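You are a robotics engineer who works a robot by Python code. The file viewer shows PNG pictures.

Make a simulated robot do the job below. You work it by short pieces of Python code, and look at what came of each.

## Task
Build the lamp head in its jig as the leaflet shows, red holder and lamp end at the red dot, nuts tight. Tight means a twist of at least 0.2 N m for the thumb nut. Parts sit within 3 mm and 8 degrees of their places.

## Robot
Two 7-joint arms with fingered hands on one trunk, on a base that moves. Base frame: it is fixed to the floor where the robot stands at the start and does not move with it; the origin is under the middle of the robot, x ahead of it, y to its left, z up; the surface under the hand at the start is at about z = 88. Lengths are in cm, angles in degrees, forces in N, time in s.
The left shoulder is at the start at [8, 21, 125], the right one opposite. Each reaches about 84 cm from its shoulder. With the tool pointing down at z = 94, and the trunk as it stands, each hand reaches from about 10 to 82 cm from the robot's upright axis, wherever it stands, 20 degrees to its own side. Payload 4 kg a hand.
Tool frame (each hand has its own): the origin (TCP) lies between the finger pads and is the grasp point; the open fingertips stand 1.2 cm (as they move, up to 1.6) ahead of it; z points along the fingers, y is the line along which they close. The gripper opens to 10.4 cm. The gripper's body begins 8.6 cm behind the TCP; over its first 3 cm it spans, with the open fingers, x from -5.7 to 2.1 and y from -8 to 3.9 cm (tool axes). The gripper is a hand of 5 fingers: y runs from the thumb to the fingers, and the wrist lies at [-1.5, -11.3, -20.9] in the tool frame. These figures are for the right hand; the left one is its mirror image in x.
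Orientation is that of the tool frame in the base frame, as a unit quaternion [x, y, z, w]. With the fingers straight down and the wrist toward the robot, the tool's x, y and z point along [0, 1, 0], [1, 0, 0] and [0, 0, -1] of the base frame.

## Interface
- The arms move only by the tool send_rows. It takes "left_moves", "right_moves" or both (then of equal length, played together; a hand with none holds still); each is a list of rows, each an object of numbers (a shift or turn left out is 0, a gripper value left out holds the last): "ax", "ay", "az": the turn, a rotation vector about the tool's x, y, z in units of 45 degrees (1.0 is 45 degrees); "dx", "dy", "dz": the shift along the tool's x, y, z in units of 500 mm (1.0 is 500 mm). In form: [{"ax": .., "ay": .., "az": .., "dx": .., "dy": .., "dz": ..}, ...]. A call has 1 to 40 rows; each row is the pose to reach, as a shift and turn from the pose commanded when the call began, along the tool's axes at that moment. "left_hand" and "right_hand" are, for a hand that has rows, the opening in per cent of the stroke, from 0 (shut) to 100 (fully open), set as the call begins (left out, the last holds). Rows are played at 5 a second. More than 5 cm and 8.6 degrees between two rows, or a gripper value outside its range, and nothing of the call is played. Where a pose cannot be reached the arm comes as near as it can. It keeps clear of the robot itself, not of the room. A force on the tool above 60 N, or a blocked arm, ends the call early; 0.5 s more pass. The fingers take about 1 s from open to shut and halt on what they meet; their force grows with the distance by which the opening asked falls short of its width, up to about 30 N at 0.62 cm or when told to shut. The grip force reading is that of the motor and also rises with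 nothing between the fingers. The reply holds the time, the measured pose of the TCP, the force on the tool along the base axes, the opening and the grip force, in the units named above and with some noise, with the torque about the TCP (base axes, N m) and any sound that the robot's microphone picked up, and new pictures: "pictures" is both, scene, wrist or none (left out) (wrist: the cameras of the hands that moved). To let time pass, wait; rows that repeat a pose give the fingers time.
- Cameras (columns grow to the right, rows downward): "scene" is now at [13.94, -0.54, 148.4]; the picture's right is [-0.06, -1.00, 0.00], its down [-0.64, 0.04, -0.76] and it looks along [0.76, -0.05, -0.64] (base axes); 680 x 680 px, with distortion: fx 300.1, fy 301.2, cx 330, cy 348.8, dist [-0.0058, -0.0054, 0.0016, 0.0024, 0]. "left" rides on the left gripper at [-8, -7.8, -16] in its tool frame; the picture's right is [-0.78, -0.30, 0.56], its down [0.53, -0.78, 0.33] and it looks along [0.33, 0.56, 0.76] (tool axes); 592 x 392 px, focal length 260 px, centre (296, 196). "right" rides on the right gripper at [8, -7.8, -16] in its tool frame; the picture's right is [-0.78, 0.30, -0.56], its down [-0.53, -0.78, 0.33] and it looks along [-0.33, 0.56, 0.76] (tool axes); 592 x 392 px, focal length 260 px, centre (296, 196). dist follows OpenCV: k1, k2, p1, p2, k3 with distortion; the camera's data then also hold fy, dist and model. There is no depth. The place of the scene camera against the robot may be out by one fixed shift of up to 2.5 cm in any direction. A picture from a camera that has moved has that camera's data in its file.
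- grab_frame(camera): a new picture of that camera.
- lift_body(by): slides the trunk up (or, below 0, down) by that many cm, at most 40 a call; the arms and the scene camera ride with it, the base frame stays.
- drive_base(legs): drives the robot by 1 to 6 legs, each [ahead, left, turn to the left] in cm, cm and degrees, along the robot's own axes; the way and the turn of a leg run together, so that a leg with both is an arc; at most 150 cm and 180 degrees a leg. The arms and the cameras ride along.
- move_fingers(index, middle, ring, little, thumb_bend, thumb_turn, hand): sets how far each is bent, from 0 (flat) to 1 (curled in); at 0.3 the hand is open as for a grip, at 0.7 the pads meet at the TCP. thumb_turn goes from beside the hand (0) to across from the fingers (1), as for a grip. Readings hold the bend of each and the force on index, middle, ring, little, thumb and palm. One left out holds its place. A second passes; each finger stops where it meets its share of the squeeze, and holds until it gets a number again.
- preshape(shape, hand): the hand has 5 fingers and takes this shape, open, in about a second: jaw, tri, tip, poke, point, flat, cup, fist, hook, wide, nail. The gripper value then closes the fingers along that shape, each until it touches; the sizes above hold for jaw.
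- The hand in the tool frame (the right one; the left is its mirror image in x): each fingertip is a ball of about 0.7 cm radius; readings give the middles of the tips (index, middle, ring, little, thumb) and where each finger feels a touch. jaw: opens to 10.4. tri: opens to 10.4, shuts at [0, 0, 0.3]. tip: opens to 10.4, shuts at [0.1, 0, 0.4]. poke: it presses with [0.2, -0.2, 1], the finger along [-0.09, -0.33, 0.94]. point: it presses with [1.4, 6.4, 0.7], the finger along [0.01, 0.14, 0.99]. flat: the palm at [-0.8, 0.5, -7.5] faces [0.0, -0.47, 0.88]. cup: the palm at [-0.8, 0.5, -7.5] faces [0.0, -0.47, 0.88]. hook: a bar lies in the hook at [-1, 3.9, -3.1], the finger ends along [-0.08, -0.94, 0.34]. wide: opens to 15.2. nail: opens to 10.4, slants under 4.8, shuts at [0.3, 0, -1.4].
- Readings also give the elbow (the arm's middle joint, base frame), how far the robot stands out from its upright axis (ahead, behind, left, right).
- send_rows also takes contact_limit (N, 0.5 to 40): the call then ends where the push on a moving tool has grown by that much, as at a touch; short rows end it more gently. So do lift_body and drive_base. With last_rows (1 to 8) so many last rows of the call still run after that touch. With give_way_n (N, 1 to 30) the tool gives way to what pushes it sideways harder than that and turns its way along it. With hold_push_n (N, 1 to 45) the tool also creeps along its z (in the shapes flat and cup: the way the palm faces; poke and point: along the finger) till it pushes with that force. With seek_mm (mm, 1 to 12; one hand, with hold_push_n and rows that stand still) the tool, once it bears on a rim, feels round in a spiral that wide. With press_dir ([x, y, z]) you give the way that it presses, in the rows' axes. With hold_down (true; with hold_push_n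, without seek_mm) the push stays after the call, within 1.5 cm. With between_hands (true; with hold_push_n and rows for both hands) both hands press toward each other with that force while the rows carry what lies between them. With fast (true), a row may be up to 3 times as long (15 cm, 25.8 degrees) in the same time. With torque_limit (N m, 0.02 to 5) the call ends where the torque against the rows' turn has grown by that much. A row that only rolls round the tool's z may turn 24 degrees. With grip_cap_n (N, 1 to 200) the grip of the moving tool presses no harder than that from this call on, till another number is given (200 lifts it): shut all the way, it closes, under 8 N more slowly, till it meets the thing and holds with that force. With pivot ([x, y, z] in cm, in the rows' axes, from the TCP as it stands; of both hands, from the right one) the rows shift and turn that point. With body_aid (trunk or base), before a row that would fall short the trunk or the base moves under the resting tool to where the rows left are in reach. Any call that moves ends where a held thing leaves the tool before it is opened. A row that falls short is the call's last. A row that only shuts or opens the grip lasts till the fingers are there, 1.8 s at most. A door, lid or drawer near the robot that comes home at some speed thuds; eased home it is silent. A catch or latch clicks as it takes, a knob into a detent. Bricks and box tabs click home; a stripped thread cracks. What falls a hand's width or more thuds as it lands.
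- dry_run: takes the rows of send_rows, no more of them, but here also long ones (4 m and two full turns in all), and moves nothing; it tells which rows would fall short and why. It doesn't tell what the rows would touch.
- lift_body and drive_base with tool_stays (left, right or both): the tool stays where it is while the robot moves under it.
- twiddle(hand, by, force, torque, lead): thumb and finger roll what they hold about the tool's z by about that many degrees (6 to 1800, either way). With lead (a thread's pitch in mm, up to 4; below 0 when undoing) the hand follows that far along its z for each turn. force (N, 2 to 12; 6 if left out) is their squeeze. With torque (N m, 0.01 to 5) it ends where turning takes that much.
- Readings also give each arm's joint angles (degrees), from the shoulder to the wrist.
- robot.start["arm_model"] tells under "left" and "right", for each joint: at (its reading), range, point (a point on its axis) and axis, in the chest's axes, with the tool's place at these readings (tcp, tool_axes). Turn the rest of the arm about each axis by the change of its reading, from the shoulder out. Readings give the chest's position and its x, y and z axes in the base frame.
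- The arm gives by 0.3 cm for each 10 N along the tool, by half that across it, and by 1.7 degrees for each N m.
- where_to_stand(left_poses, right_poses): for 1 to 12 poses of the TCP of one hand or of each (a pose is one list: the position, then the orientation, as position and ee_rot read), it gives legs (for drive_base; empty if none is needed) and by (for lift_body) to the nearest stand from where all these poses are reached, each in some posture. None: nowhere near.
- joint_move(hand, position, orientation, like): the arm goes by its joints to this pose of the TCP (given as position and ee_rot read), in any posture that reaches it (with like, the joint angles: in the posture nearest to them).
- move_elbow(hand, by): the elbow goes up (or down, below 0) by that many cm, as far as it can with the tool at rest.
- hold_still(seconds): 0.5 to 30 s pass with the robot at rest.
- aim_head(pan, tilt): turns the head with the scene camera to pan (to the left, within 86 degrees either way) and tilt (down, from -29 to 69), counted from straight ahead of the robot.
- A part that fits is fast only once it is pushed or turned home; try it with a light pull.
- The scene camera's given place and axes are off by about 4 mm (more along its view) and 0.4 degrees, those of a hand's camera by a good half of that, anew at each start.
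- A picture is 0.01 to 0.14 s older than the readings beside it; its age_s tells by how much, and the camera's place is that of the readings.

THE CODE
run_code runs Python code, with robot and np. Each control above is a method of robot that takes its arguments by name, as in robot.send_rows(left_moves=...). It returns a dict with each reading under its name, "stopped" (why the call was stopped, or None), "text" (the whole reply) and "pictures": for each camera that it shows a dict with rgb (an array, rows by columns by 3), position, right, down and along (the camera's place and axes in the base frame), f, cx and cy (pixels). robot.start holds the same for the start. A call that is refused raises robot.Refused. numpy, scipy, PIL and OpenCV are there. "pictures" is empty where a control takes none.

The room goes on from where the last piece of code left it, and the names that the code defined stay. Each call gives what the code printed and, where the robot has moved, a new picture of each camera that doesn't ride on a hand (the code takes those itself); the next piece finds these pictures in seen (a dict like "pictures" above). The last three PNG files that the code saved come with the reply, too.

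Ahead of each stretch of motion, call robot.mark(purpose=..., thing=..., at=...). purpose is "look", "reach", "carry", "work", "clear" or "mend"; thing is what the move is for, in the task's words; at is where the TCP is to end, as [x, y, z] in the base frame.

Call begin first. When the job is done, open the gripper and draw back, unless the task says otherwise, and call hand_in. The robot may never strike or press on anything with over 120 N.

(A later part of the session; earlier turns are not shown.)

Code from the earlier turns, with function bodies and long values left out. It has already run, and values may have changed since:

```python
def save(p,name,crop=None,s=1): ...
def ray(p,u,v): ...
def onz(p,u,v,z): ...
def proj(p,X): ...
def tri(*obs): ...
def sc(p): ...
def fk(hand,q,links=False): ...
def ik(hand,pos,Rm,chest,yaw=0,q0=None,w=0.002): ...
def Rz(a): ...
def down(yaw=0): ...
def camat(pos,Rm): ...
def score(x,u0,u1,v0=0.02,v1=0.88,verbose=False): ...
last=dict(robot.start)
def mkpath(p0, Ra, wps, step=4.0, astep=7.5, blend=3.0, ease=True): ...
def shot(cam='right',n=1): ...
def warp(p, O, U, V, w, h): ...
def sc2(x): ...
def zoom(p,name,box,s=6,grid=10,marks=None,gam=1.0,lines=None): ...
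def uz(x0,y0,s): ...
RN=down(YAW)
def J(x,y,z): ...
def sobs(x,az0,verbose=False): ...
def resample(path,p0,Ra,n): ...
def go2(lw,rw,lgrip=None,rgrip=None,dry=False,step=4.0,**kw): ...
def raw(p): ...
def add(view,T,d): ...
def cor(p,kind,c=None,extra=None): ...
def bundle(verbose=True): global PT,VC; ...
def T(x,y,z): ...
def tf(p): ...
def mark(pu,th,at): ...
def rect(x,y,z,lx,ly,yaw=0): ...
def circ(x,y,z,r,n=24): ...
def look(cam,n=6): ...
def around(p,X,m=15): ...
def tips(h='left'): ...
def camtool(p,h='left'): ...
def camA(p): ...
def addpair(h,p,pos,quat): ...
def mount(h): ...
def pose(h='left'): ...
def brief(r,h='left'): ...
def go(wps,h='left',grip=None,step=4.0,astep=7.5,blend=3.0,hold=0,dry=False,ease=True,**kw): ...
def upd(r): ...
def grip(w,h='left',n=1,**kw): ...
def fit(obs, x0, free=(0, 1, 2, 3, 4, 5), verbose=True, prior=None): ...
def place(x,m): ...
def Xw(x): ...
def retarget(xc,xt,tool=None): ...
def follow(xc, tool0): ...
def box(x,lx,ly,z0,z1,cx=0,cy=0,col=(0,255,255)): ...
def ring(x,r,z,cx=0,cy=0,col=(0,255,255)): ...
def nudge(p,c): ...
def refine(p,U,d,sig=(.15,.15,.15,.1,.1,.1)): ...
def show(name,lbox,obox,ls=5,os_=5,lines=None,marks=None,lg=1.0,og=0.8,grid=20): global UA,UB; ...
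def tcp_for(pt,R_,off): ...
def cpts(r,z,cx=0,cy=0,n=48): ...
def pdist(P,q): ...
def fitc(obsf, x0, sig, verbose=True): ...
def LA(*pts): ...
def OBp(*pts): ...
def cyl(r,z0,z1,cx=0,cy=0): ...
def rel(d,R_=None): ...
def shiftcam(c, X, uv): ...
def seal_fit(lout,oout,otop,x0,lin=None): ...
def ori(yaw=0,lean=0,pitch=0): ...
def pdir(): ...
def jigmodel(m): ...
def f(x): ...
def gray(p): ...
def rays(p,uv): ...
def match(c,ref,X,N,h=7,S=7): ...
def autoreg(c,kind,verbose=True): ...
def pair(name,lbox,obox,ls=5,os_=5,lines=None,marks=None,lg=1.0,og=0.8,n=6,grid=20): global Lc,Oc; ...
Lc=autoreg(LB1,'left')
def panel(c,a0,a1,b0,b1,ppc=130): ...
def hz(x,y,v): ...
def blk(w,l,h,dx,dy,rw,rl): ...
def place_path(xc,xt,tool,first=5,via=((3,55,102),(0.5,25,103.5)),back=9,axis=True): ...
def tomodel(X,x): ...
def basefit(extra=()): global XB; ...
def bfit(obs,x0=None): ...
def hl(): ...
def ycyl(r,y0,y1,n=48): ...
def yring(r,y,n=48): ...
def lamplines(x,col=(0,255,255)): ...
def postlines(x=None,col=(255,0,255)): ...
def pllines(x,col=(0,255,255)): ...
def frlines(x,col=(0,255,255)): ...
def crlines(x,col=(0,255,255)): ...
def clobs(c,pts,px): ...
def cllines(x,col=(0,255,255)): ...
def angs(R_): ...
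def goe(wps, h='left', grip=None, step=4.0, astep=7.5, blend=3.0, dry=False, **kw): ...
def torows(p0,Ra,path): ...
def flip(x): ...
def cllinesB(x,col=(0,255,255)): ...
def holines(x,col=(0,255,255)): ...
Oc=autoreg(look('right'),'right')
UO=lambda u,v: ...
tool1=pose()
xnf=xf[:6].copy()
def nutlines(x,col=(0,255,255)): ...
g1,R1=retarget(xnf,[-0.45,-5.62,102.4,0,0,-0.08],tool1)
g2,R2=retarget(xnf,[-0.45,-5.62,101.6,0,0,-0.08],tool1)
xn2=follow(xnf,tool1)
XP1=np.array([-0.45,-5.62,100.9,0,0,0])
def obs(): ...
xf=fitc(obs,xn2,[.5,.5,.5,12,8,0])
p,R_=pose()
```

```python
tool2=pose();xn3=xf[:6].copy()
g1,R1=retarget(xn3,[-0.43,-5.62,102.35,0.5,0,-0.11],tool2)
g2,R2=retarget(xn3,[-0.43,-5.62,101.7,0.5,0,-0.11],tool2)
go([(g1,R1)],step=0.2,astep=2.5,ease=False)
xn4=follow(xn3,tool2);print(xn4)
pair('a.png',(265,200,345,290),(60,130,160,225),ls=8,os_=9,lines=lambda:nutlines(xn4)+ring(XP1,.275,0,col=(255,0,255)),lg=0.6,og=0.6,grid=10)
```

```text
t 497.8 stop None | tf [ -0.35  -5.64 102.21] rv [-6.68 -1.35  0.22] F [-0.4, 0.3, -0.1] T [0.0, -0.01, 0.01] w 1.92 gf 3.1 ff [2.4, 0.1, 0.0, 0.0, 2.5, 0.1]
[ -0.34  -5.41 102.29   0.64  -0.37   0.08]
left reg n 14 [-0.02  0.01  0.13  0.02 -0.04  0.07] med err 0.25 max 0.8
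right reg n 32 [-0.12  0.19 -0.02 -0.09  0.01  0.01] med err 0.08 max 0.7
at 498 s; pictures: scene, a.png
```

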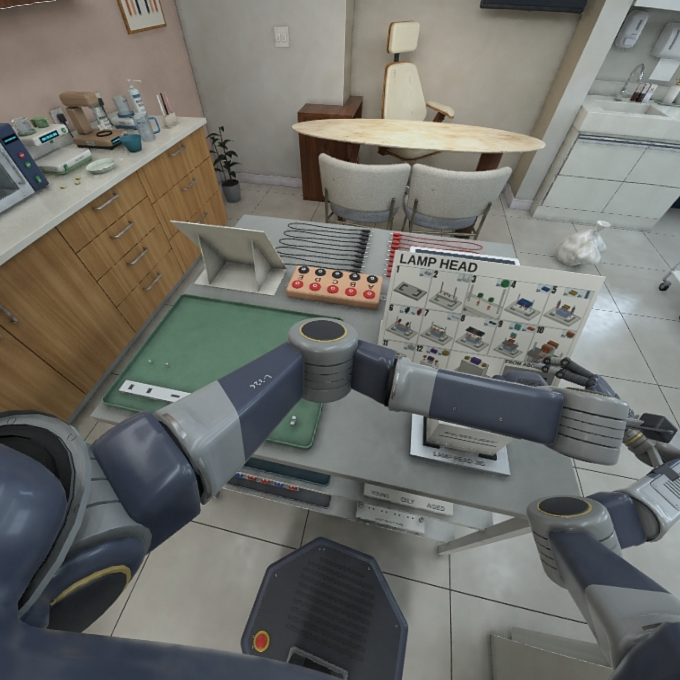

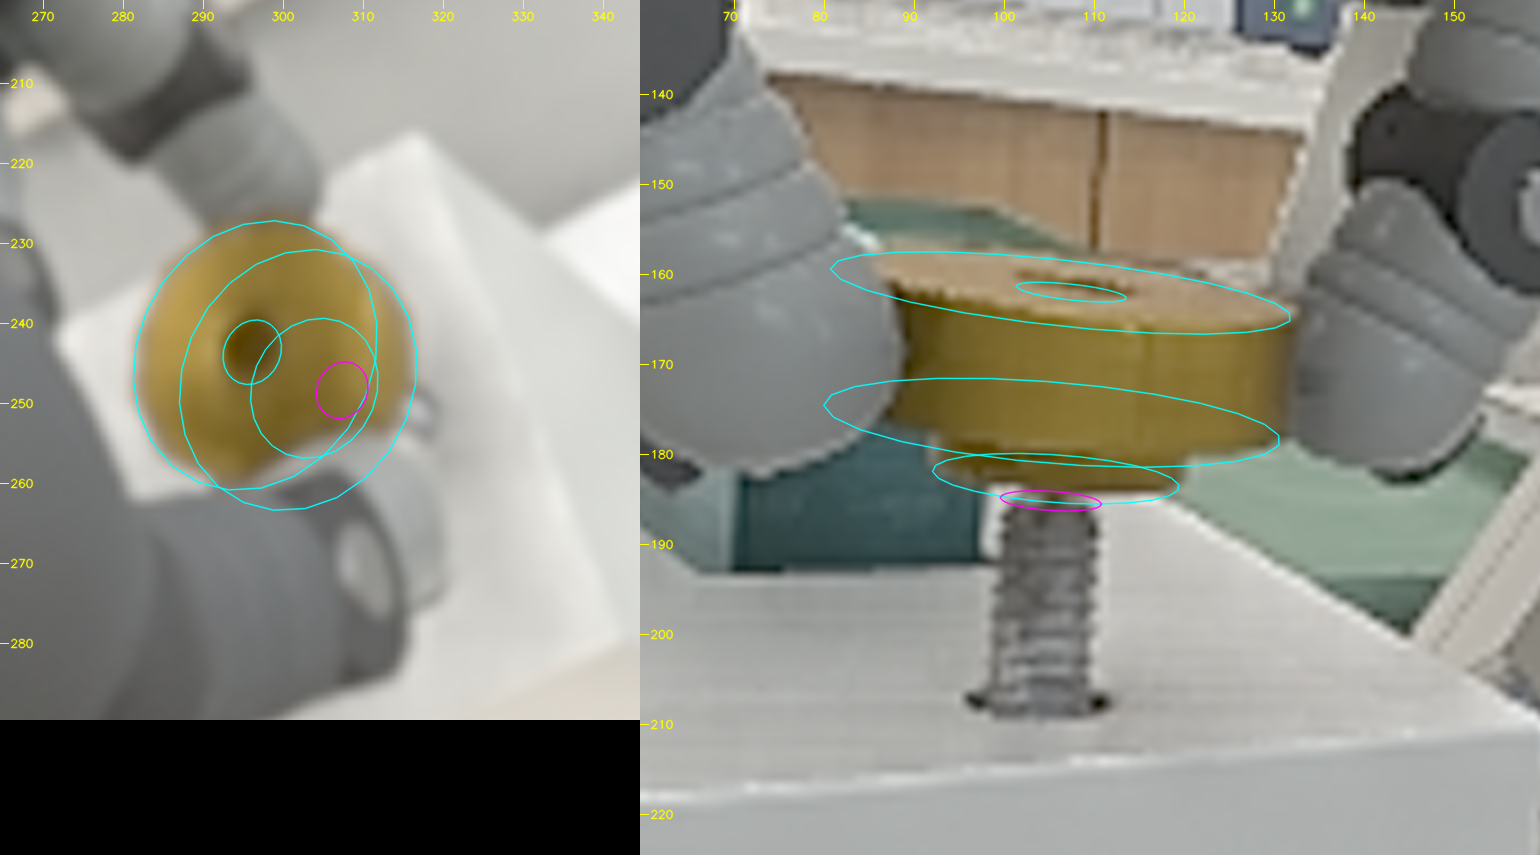

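```python
tool3=pose();xn5=xn4+[0.02,-0.05,0.05,0,0,0]
go([rel([-0.09,-0.09,-0.1])],step=0.1,ease=False)
xn6=follow(xn5,tool3);print(xn6)
pair('a.png',(265,200,345,290),(60,130,160,225),ls=8,os_=9,lines=lambda:nutlines(xn6)+ring(XP1,.275,0,col=(255,0,255)),lg=0.6,og=0.6,grid=10)
```

```text
t 498.5 stop None | tf [ -0.43  -5.8  102.1 ] rv [-6.66 -1.39  0.18] F [-0.2, -0.7, -0.1] T [0.0, 0.01, -0.03] w 1.92 gf 3.4 ff [2.5, 0.0, 0.0, 0.0, 2.5, 0.0]
[ -0.41  -5.62 102.23   0.66  -0.41   0.04]
left reg n 13 [-0.05  0.04  0.12  0.04  0.04  0.04] med err 0.23 max 1.1
right reg n 32 [-0.12  0.18 -0.02 -0.09  0.    0.01] med err 0.07 max 0.7
at 498 s; pictures: scene, a.png
```

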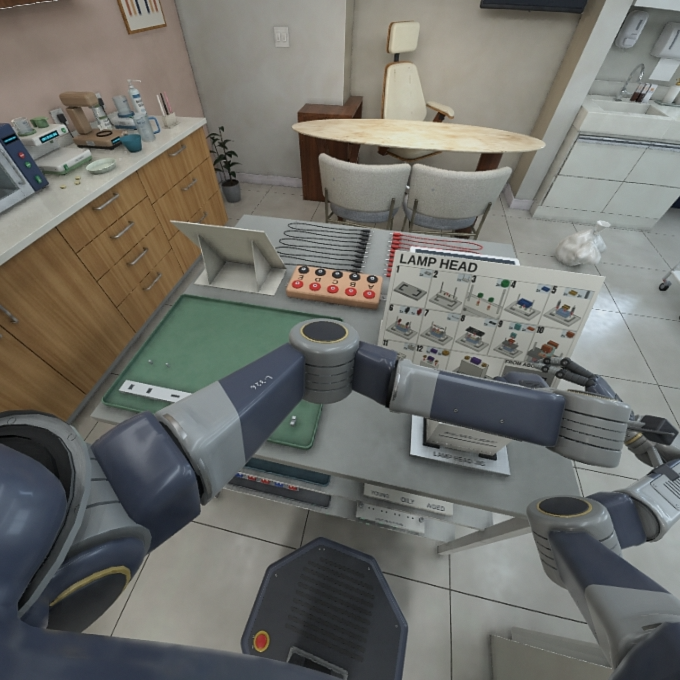

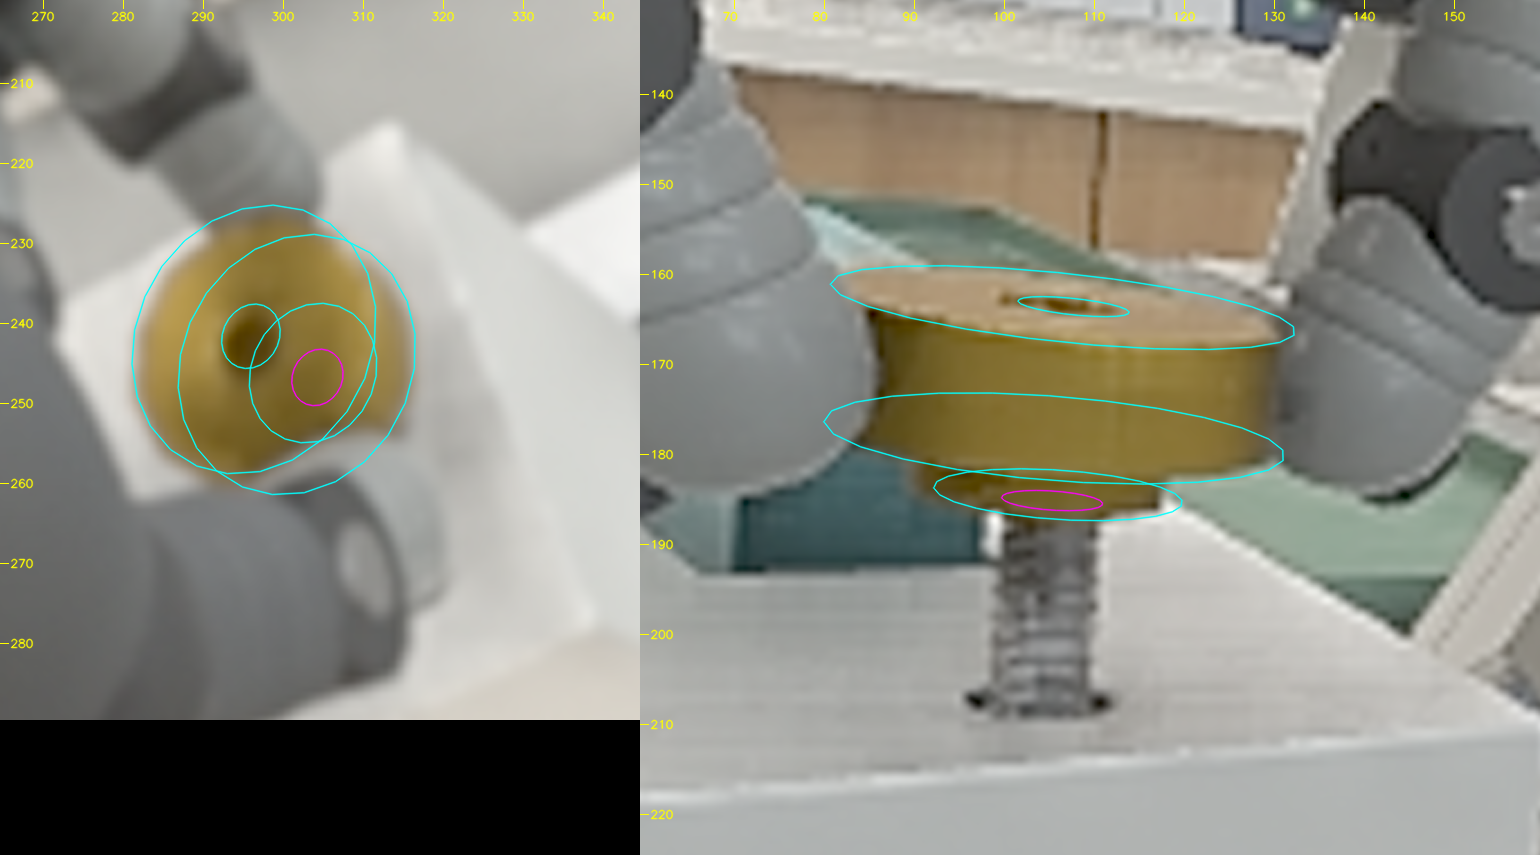

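```python
tool4=pose();xn7=xn6+[-0.12,0,0.02,0,0,0]
go([rel([0.06,0.0,-0.12]),rel([0.07,0.0,-0.55])],step=0.09,blend=0.02,ease=False,contact_limit=2)
xn8=follow(xn7,tool4);print(xn8,last.get('left_touch'))
pair('a.png',(265,200,345,290),(60,130,160,225),ls=8,os_=9,lines=lambda:nutlines(xn8)+ring(XP1,.275,0,col=(255,0,255)),lg=0.6,og=0.6,grid=10)
```

```text
t 500.0 stop None | tf [ -0.44  -5.75 101.72] rv [-6.63 -1.34  0.23] F [0.2, -0.4, 0.0] T [0.02, -0.04, -0.02] w 1.95 gf 3.0 ff [2.5, 0.1, 0.0, 0.0, 2.4, 0.0]
[ -0.54  -5.57 101.87   0.7   -0.36   0.09] [[0.11, 1.17, 0.36], None, None, None, [0.21, -1.26, 0.29]]
left reg n 14 [0.   0.06 0.15 0.08 0.01 0.16] med err 0.26 max 0.8
right reg n 32 [-0.13  0.18 -0.02 -0.09  0.    0.01] med err 0.08 max 0.9
at 500 s; pictures: scene, a.png
```

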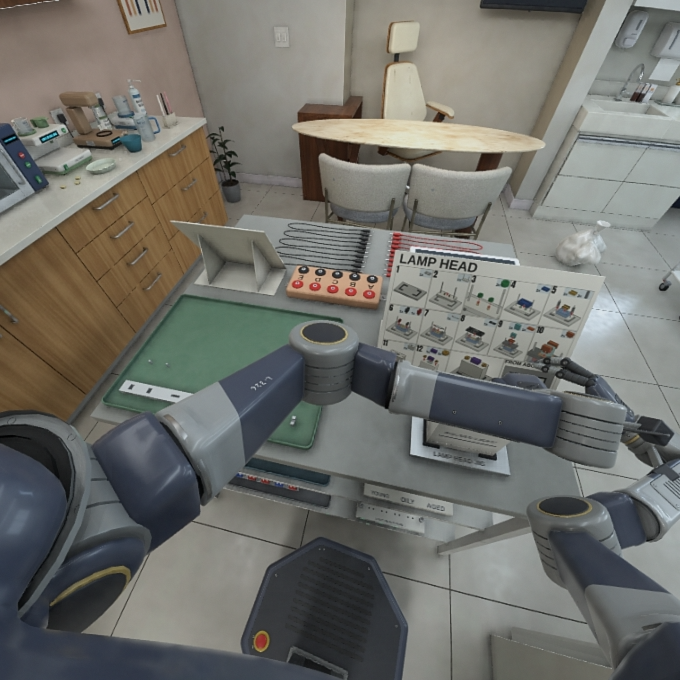

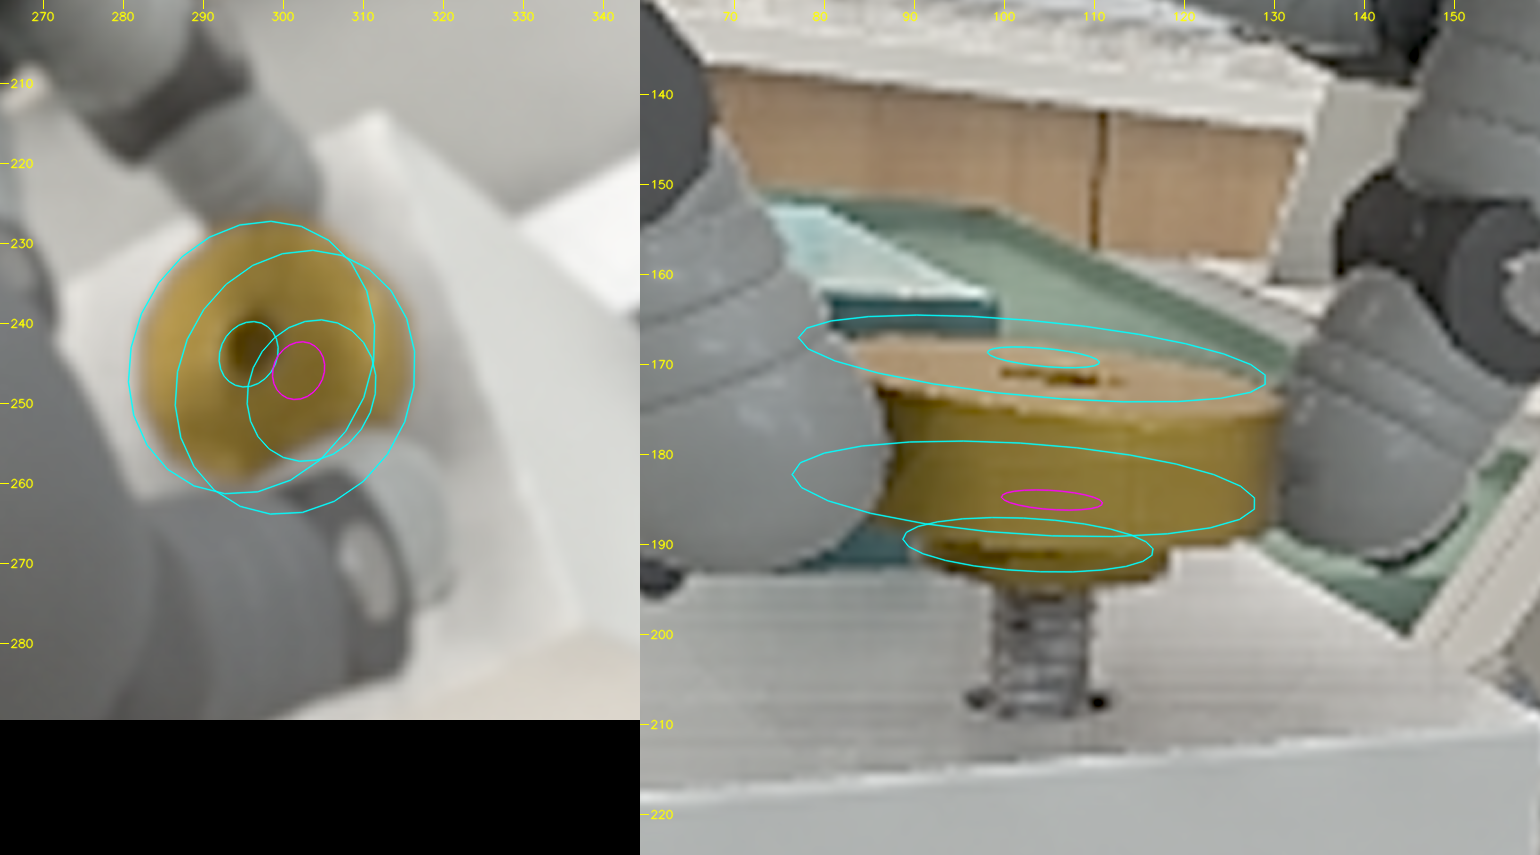

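```python
tool5=pose();xn9=np.array([-0.44,-5.62,101.74,0,0,0])
go([rel([0.0,0.0,-0.6])],step=0.1,ease=False,contact_limit=2)
xn10=follow(xn9,tool5);print(xn10,last.get('left_touch'))
pair('a.png',(265,200,345,290),(60,140,160,225),ls=8,os_=9,lines=lambda:nutlines(xn10),lg=0.6,og=0.6,grid=10)
```

```text
t 501.6 stop None | tf [ -0.31  -5.7  101.05] rv [-6.58 -1.38  0.15] F [0.3, -1.5, 0.0] T [0.0, 0.01, 0.0] w 1.95 gf 3.5 ff [3.2, 0.1, 0.0, 0.0, 2.4, 0.1]
[ -0.31  -5.56 101.07   0.05  -0.04  -0.07] [[0.14, 1.18, 0.45], None, None, None, [0.18, -1.2, 0.29]]
left reg n 15 [-0.04  0.11  0.08  0.1   0.04  0.01] med err 0.2 max 0.9
right reg n 32 [-0.12  0.19 -0.02 -0.1   0.    0.01] med err 0.09 max 0.9
at 502 s; pictures: scene, a.png
```

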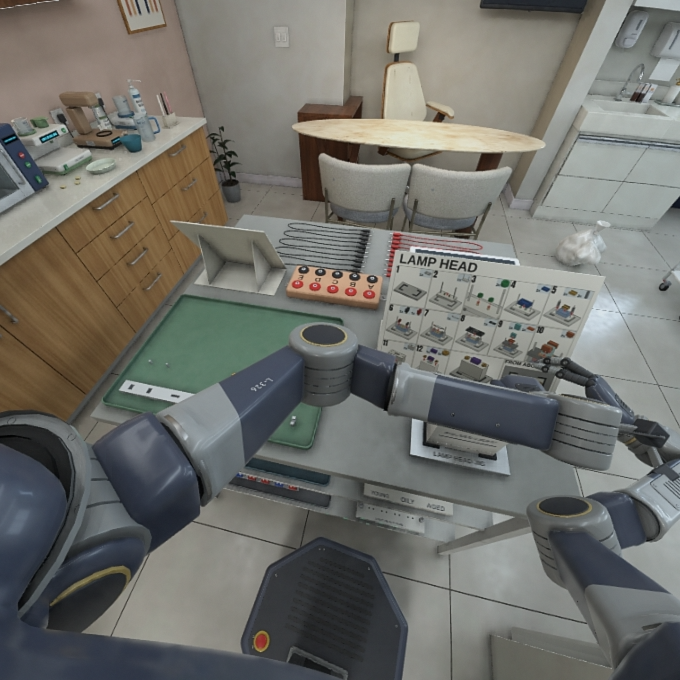

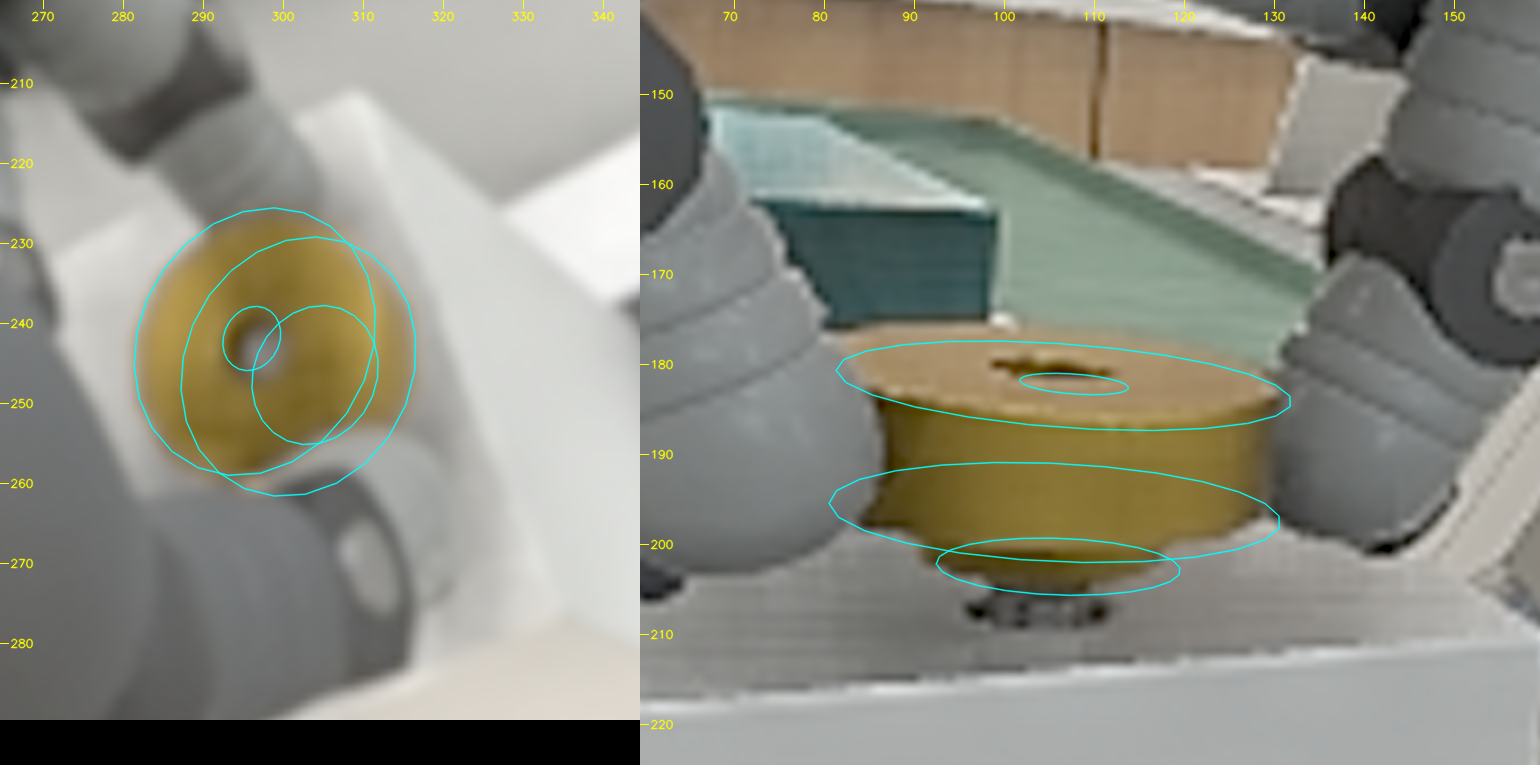

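```python
p,R_=pose();nc=p+R_@np.array([0.22,0.0,0.34])
g=nc-RN@np.array([0,0,0.34]);print(tf(g))
mark('work','thumb nut',g)
go([(g,RN)],grip=3.2,step=0.3,astep=2.5,ease=False)
print(last['left_fingertips'],last.get('left_touch'))
pair('a.png',(265,200,345,290),(60,140,160,225),ls=8,os_=9,lines=lambda:nutlines(np.array([-0.45,-5.62,101.15,0,0,0])),marks=tips()[[0,4]],lg=0.6,og=0.6,grid=10)
```

```text
[ -0.3   -5.52 101.02]
t 502.7 stop None | tf [ -0.43  -5.61 100.96] rv [-0.21  0.15  0.09] F [0.7, -0.1, -0.5] T [0.0, 0.01, -0.01] w 3.08 gf 0.1 ff [0.0, 0.0, 0.0, 0.1, 0.0, 0.0]
[[-0.18, 2.27, 0.42], [0.91, -0.48, -5.04], [2.56, -0.74, -5.8], [3.63, -0.62, -6.5], [0.02, -2.32, 0.28]] None
left reg n 15 [-0.06  0.01  0.1   0.02  0.04  0.1 ] med err 0.21 max 0.9
right reg n 32 [-0.14  0.18 -0.02 -0.08 -0.01  0.01] med err 0.09 max 1.2
at 503 s; pictures: scene, a.png
```

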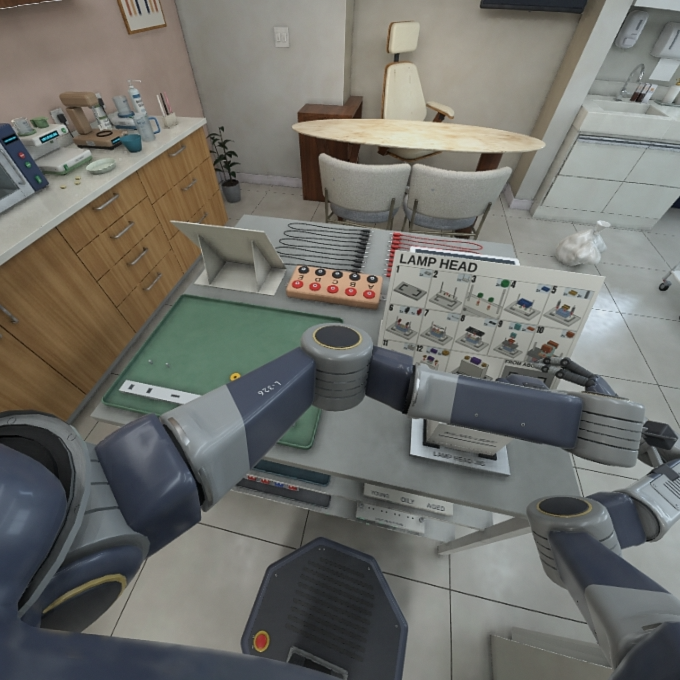

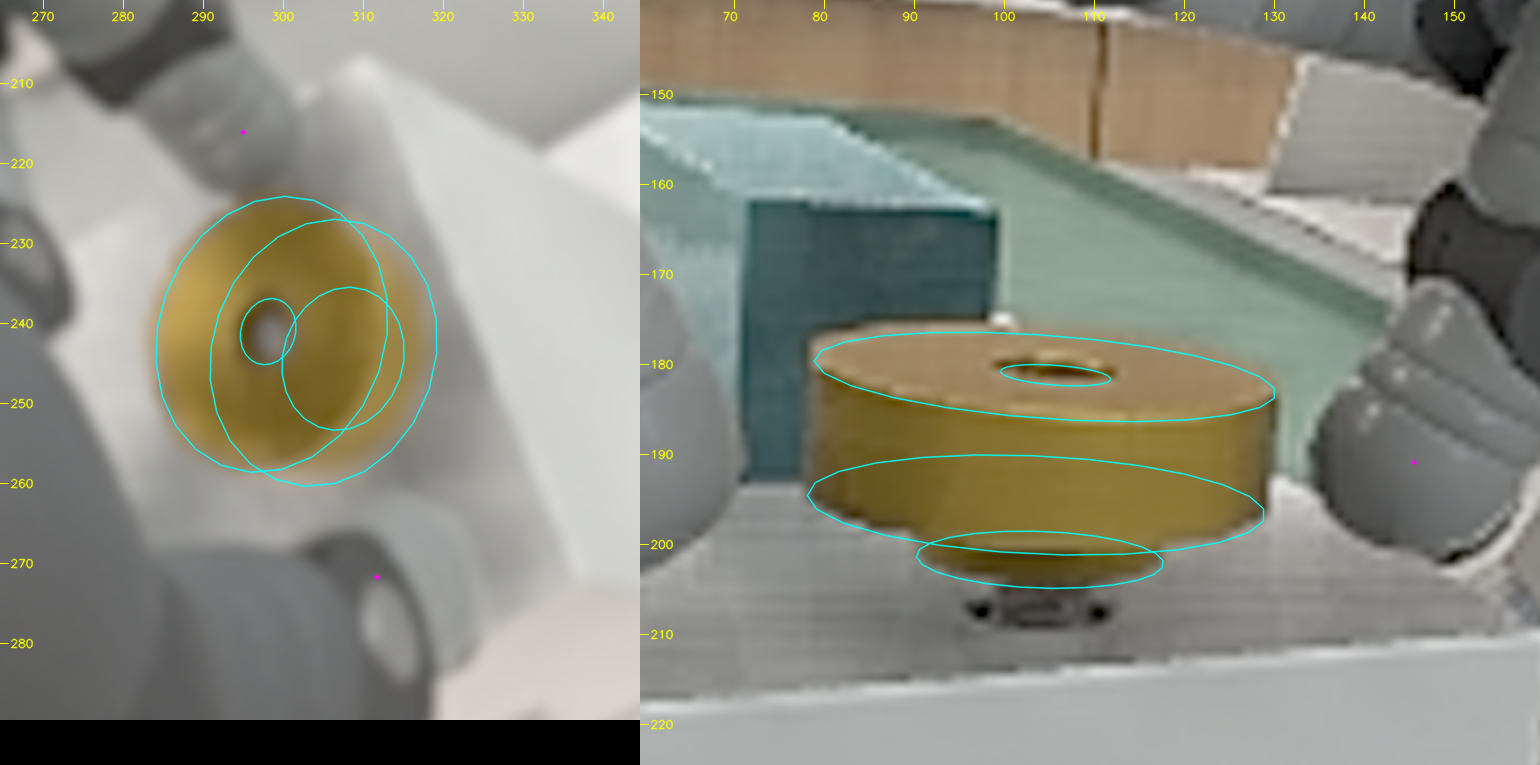

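```python
r=upd(robot.twiddle(hand='left',by=360,force=6,torque=0.28,lead=1.2));brief(r)
print({k:v for k,v in r.items() if k not in('text','pictures') and not k.startswith(('right','chest','left_joint'))})
pair('a.png',(265,200,345,290),(60,140,160,225),ls=8,os_=9,lines=lambda:nutlines(np.array([-0.45,-5.62,101.2,0,0,0])),marks=tips()[[0,4]],lg=0.6,og=0.6,grid=10)
```

```text
t 525.1 stop None | tf [ -0.56  -5.59 100.81] rv [-0.3  0.1  0.1] F [0.1, 0.1, 0.0] T [0.02, 0.01, 0.0] w 2.98 gf 0.0 ff [0.0, 0.0, 0.1, 0.1, 0.0, 0.1]
   > fingers rolled: 358.0
   > strokes: 10
{'stopped': None, 't': 525.1, 'left_position': [50.19, -40.07, 100.93], 'left_ee_rot': [0.744, 0.668, -0.002, 0.0], 'left_ft_force': [0.1, 0.1, 0.0], 'left_mean force': [0.59, -0.45, 0.05], 'left_ft_torque': [0.02, 0.01, 0.0], 'left_grip_width': 2.98, 'left_grip_force': 0.0, 'left_shape': 'tip', 'left_bend': [0.58, 0.95, 0.97, 0.98, 0.58, 1.0], 'left_finger forces': [0.0, 0.0, 0.1, 0.1, 0.0, 0.1], 'left_fingertips': [[-0.23, 2.19, 0.42], [0.81, -0.39, -5.02], [2.41, -0.8, -5.68], [3.6, -0.77, -6.44], [0.25, -2.36, 0.42]], 'left_elbow': [45.03, -7.49, 120.37], 'trunk travel left (down, up)': [-67.1, 16.9], 'robot x, y, heading': [10.23, -9.08, -12.1], 'stands out': [62.8, 27.0, 29.6, 55.6], 'head pan, tilt': [18.0, 51.9], 'fingers rolled': 358.0, 'strokes': 10}
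left reg n 15 [-0.03 -0.04  0.1  -0.01 -0.15  0.09] med err 0.19 max 0.9
right reg n 32 [-0.13  0.18 -0.02 -0.09 -0.    0.  ] med err 0.09 max 1.1
at 525 s; pictures: scene, a.png
```

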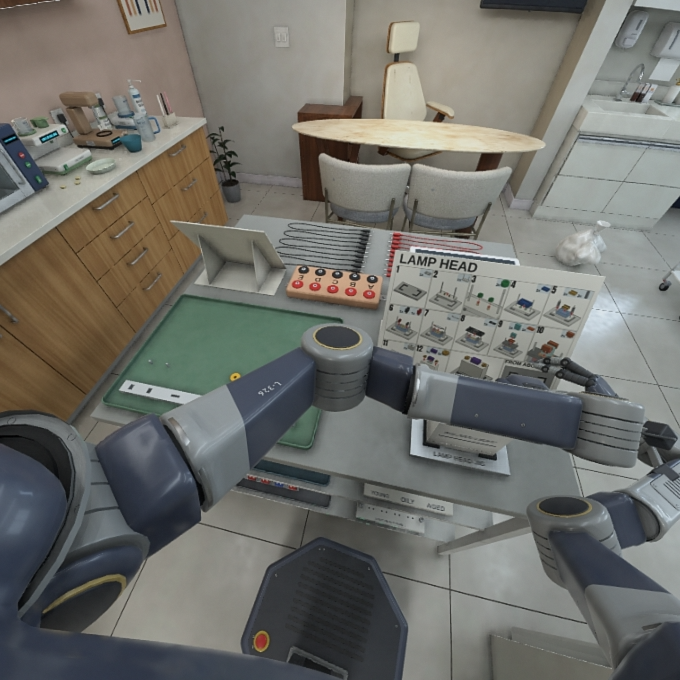

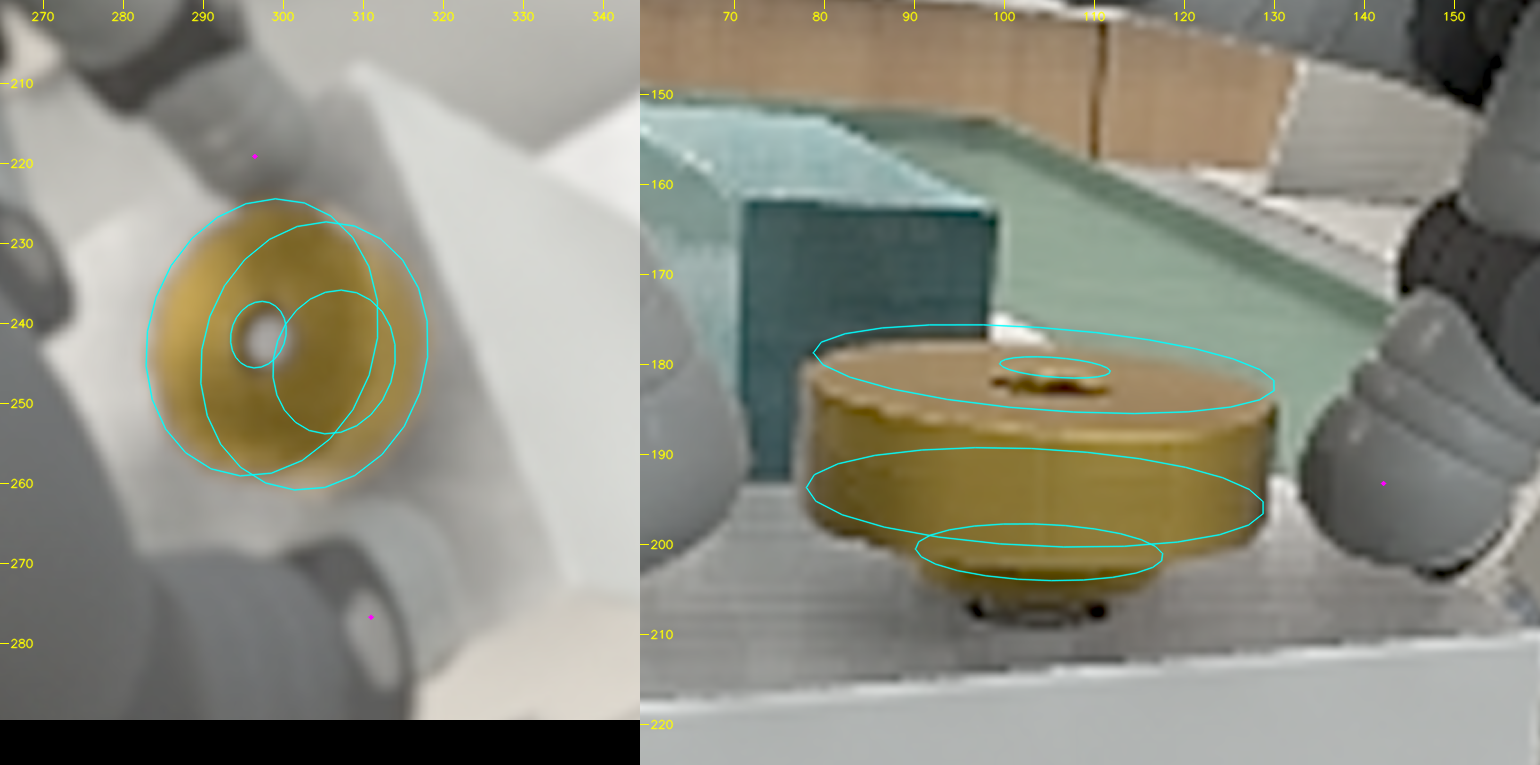

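```python
r=upd(robot.twiddle(hand='left',by=1080,force=6,torque=0.28,lead=0.3));brief(r)
print({k:v for k,v in r.items() if k not in('text','pictures') and not k.startswith(('right','chest','left_joint','robot','trunk','stands','head'))})
pair('a.png',(265,200,345,290),(60,140,160,225),ls=8,os_=9,lines=lambda:nutlines(np.array([-0.45,-5.62,100.74,0,0,0])),marks=tips()[[0,4]],lg=0.6,og=0.6,grid=10)
```

```text
t 592.7 stop None | tf [ -0.4   -5.61 101.15] rv [  0.13   0.1  -37.55] F [1.0, -0.2, 0.0] T [0.02, 0.0, -0.03] w 2.38 gf 0.2 ff [0.0, 0.0, 0.0, 0.1, 0.1, 0.1]
   > fingers rolled: 1080.0
   > strokes: 29
{'stopped': None, 't': 592.7, 'left_position': [50.51, -39.96, 101.09], 'left_ee_rot': [0.92, 0.391, 0.002, 0.0], 'left_ft_force': [1.0, -0.2, 0.0], 'left_mean force': [0.38, 0.3, 0.12], 'left_ft_torque': [0.02, 0.0, -0.03], 'left_grip_width': 2.38, 'left_grip_force': 0.2, 'left_shape': 'tip', 'left_bend': [0.58, 0.94, 0.96, 0.97, 0.6, 1.0], 'left_finger forces': [0.0, 0.0, 0.0, 0.1, 0.1, 0.1], 'left_fingertips': [[-0.06, 2.21, 0.47], [0.93, -0.41, -4.89], [2.49, -0.78, -5.68], [3.68, -0.8, -6.24], [0.01, -2.15, 0.31]], 'left_elbow': [45.03, -1.93, 113.7], 'fingers rolled': 1080.0, 'strokes': 29}
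left reg n 16 [ 0.04 -0.03  0.14 -0.04  0.11  0.18] med err 0.11 max 1.5
right reg n 32 [-0.12  0.19 -0.02 -0.1  -0.    0.01] med err 0.08 max 0.8
at 593 s; pictures: scene, a.png
```

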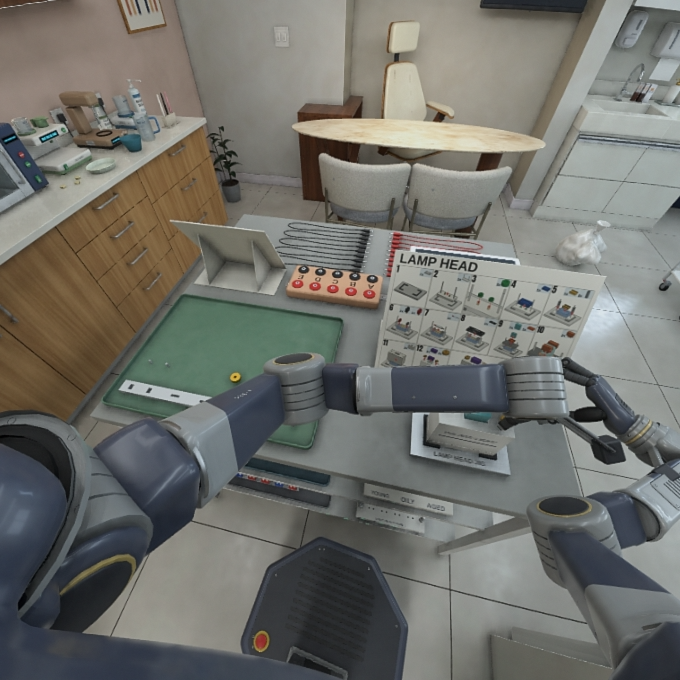

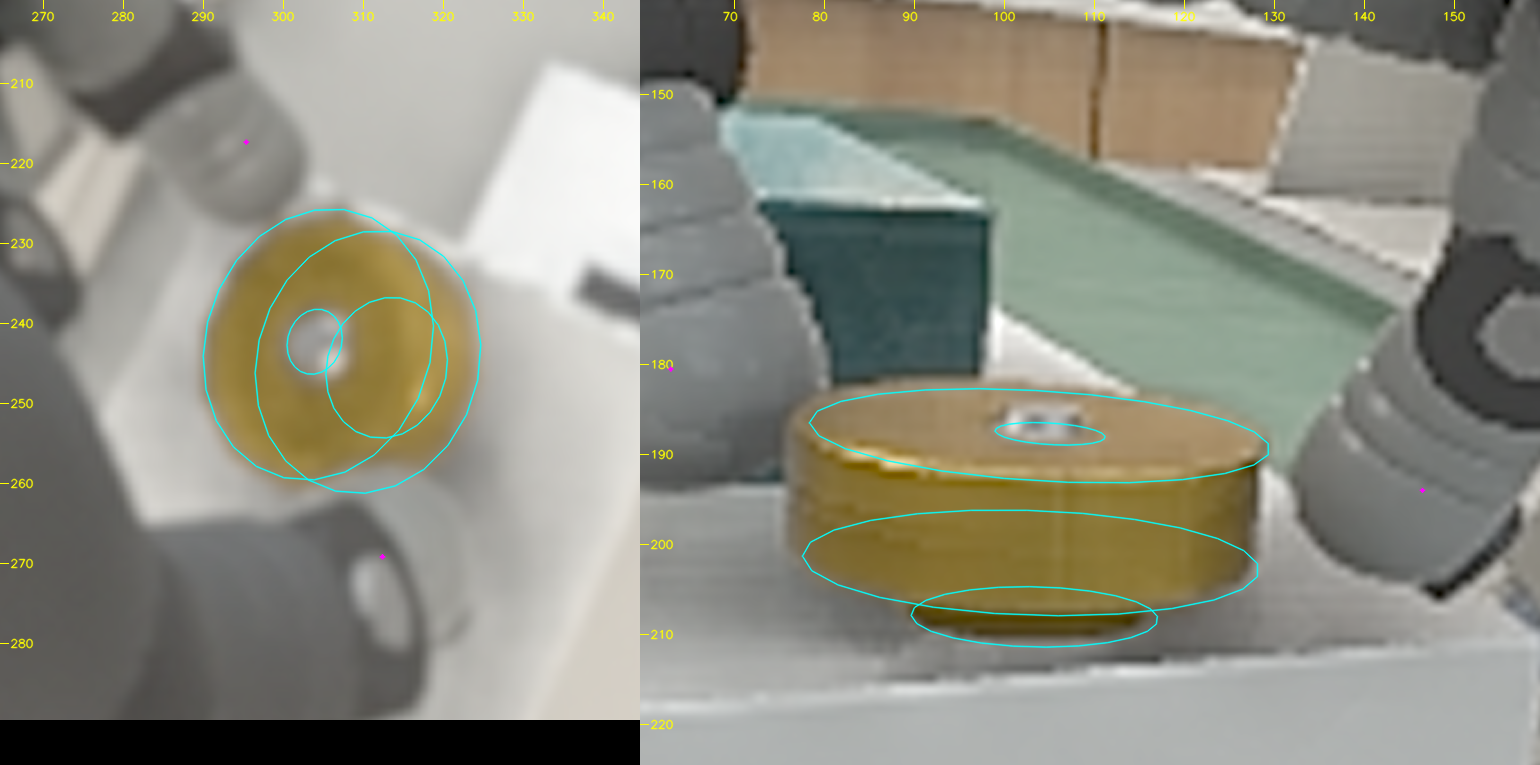

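```python
print(r['text'])
zoom(Oc,'a.png',(70,175,140,220),20,10,gam=0.6)
```

```text
t: 592.7
left_position: [50.51, -39.96, 101.09]
left_ee_rot: [0.92, 0.391, 0.002, 0.0]
left_ft_force: [1.0, -0.2, 0.0]
left_mean force: [0.38, 0.3, 0.12]
left_ft_torque: [0.02, 0.0, -0.03]
left_grip_width: 2.38
left_grip_force: 0.2
left_shape: tip
left_bend: [0.58, 0.94, 0.96, 0.97, 0.6, 1.0]
left_finger forces: [0.0, 0.0, 0.0, 0.1, 0.1, 0.1]
left_fingertips: [[-0.06, 2.21, 0.47], [0.93, -0.41, -4.89], [2.49, -0.78, -5.68], [3.68, -0.8, -6.24], [0.01, -2.15, 0.31]]
left_joint angles: [-19.3, 60.2, -61.8, 72.3, 25.0, -78.2, 46.7]
left_elbow: [45.03, -1.93, 113.7]
right_position: [58.13, -49.3, 98.76]
right_ee_rot: [0.43, 0.775, 0.463, -0.013]
right_ft_force: [0.5, 0.4, 0.2]
right_mean force: [-0.2, -0.01, -0.18]
right_ft_torque: [0.03, -0.02, 0.01]
right_grip_width: 10.38
right_grip_force: 0.1
right_shape: jaw
right_bend: [0.3, 0.3, 0.3, 0.3, 0.3, 0.97]
right_finger forces: [0.1, 0.0, 0.0, 0.0, 0.0, 0.0]
right_fingertips: [[0.56, 5.74, 0.27], [-1.09, 5.89, 0.48], [-2.81, 5.89, 0.0], [-4.29, 5.73, -1.95], [-0.02, -5.87, 0.18]]
right_joint angles: [21.4, 42.6, 43.9, 43.5, 56.1, -106.5, -77.9]
right_elbow: [30.3, -40.56, 106.36]
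trunk travel left (down, up): [-67.1, 16.9]
robot x, y, heading: [10.23, -9.08, -12.1]
stands out: [62.8, 27.0, 29.0, 55.6]
chest position: [10.45, -9.47, 129.5]
chest axes: [[0.978, -0.2088, -0.0029], [0.2088, 0.978, 0.0014], [0.0025, -0.002, 1.0]]
head pan, tilt: [18.0, 51.9]
fingers rolled: 1080.0
strokes: 29
at 593 s; pictures: a.png
```

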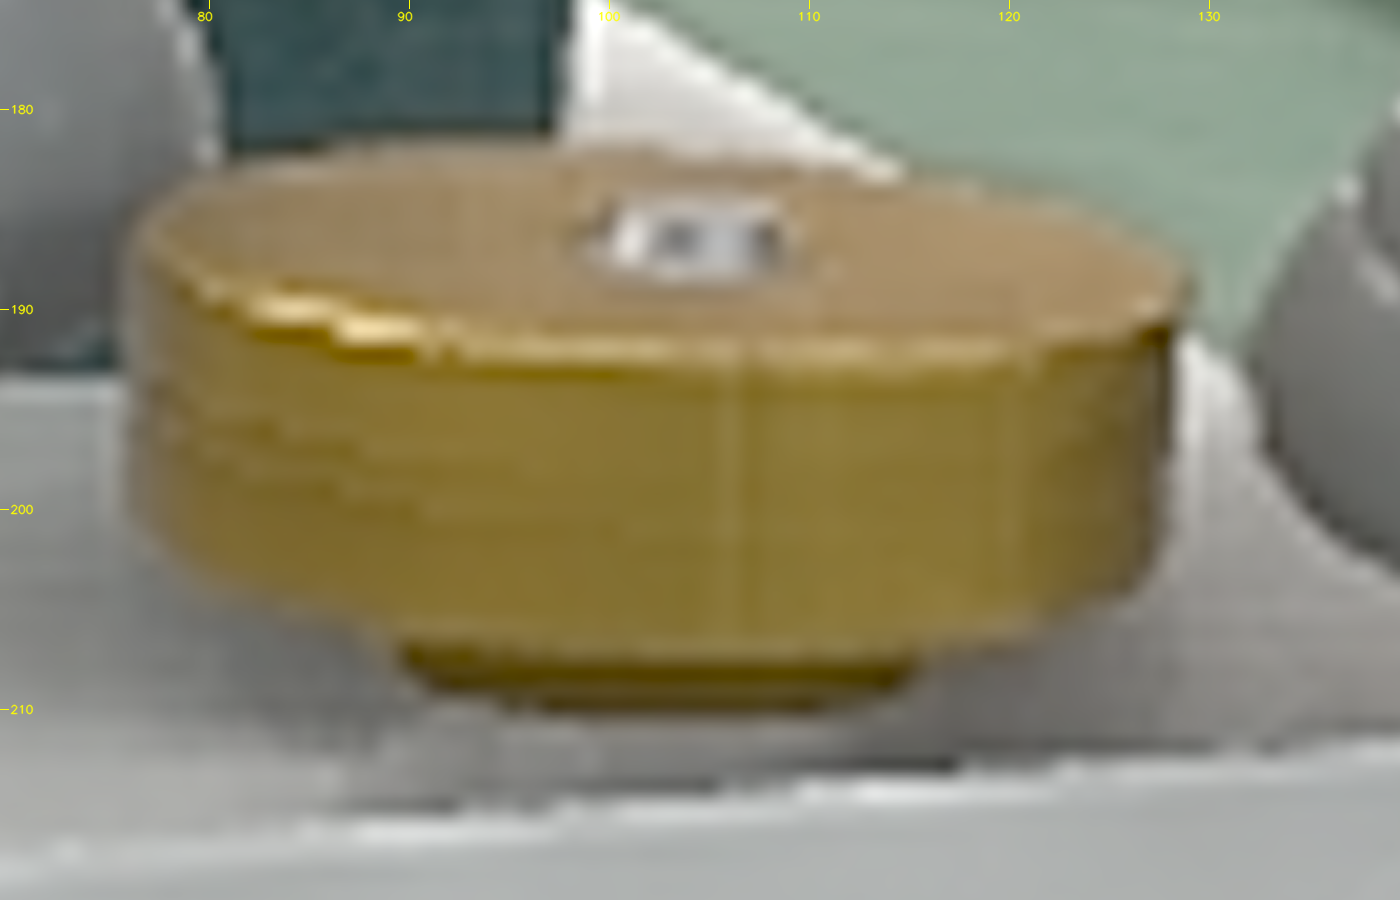

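```python
p,R_=pose();g=T(-0.45,-5.62,100.78)
mark('work','thumb nut',g)
go([(T(-0.45,-5.62,101.0),ori(-10)),(g,ori(5))],grip=3.1,step=0.3,astep=7.5,blend=0.05,contact_limit=3)
print([tf(t) for t in tips()[[0,4]]],last.get('left_touch'))
pair('a.png',(265,200,345,290),(60,140,160,225),ls=8,os_=9,marks=tips()[[0,4]],lg=0.6,og=0.6,grid=10)
```

```text
t 594.8 stop None | tf [ -0.4   -5.46 100.77] rv [-0.24  0.07  4.84] F [-0.2, 0.3, 0.3] T [0.01, -0.01, -0.01] w 2.9 gf 0.0 ff [0.0, 0.0, 0.1, 0.1, 0.0, 0.1]
[array([  1.8 ,  -5.31, 100.32]), array([ -2.85,  -5.61, 100.53])] None
left reg n 13 [0.   0.04 0.04 0.06 0.03 0.1 ] med err 0.19 max 0.3
right reg n 32 [-0.14  0.18 -0.02 -0.09 -0.01 -0.  ] med err 0.09 max 1.0
at 595 s; pictures: scene, a.png
```

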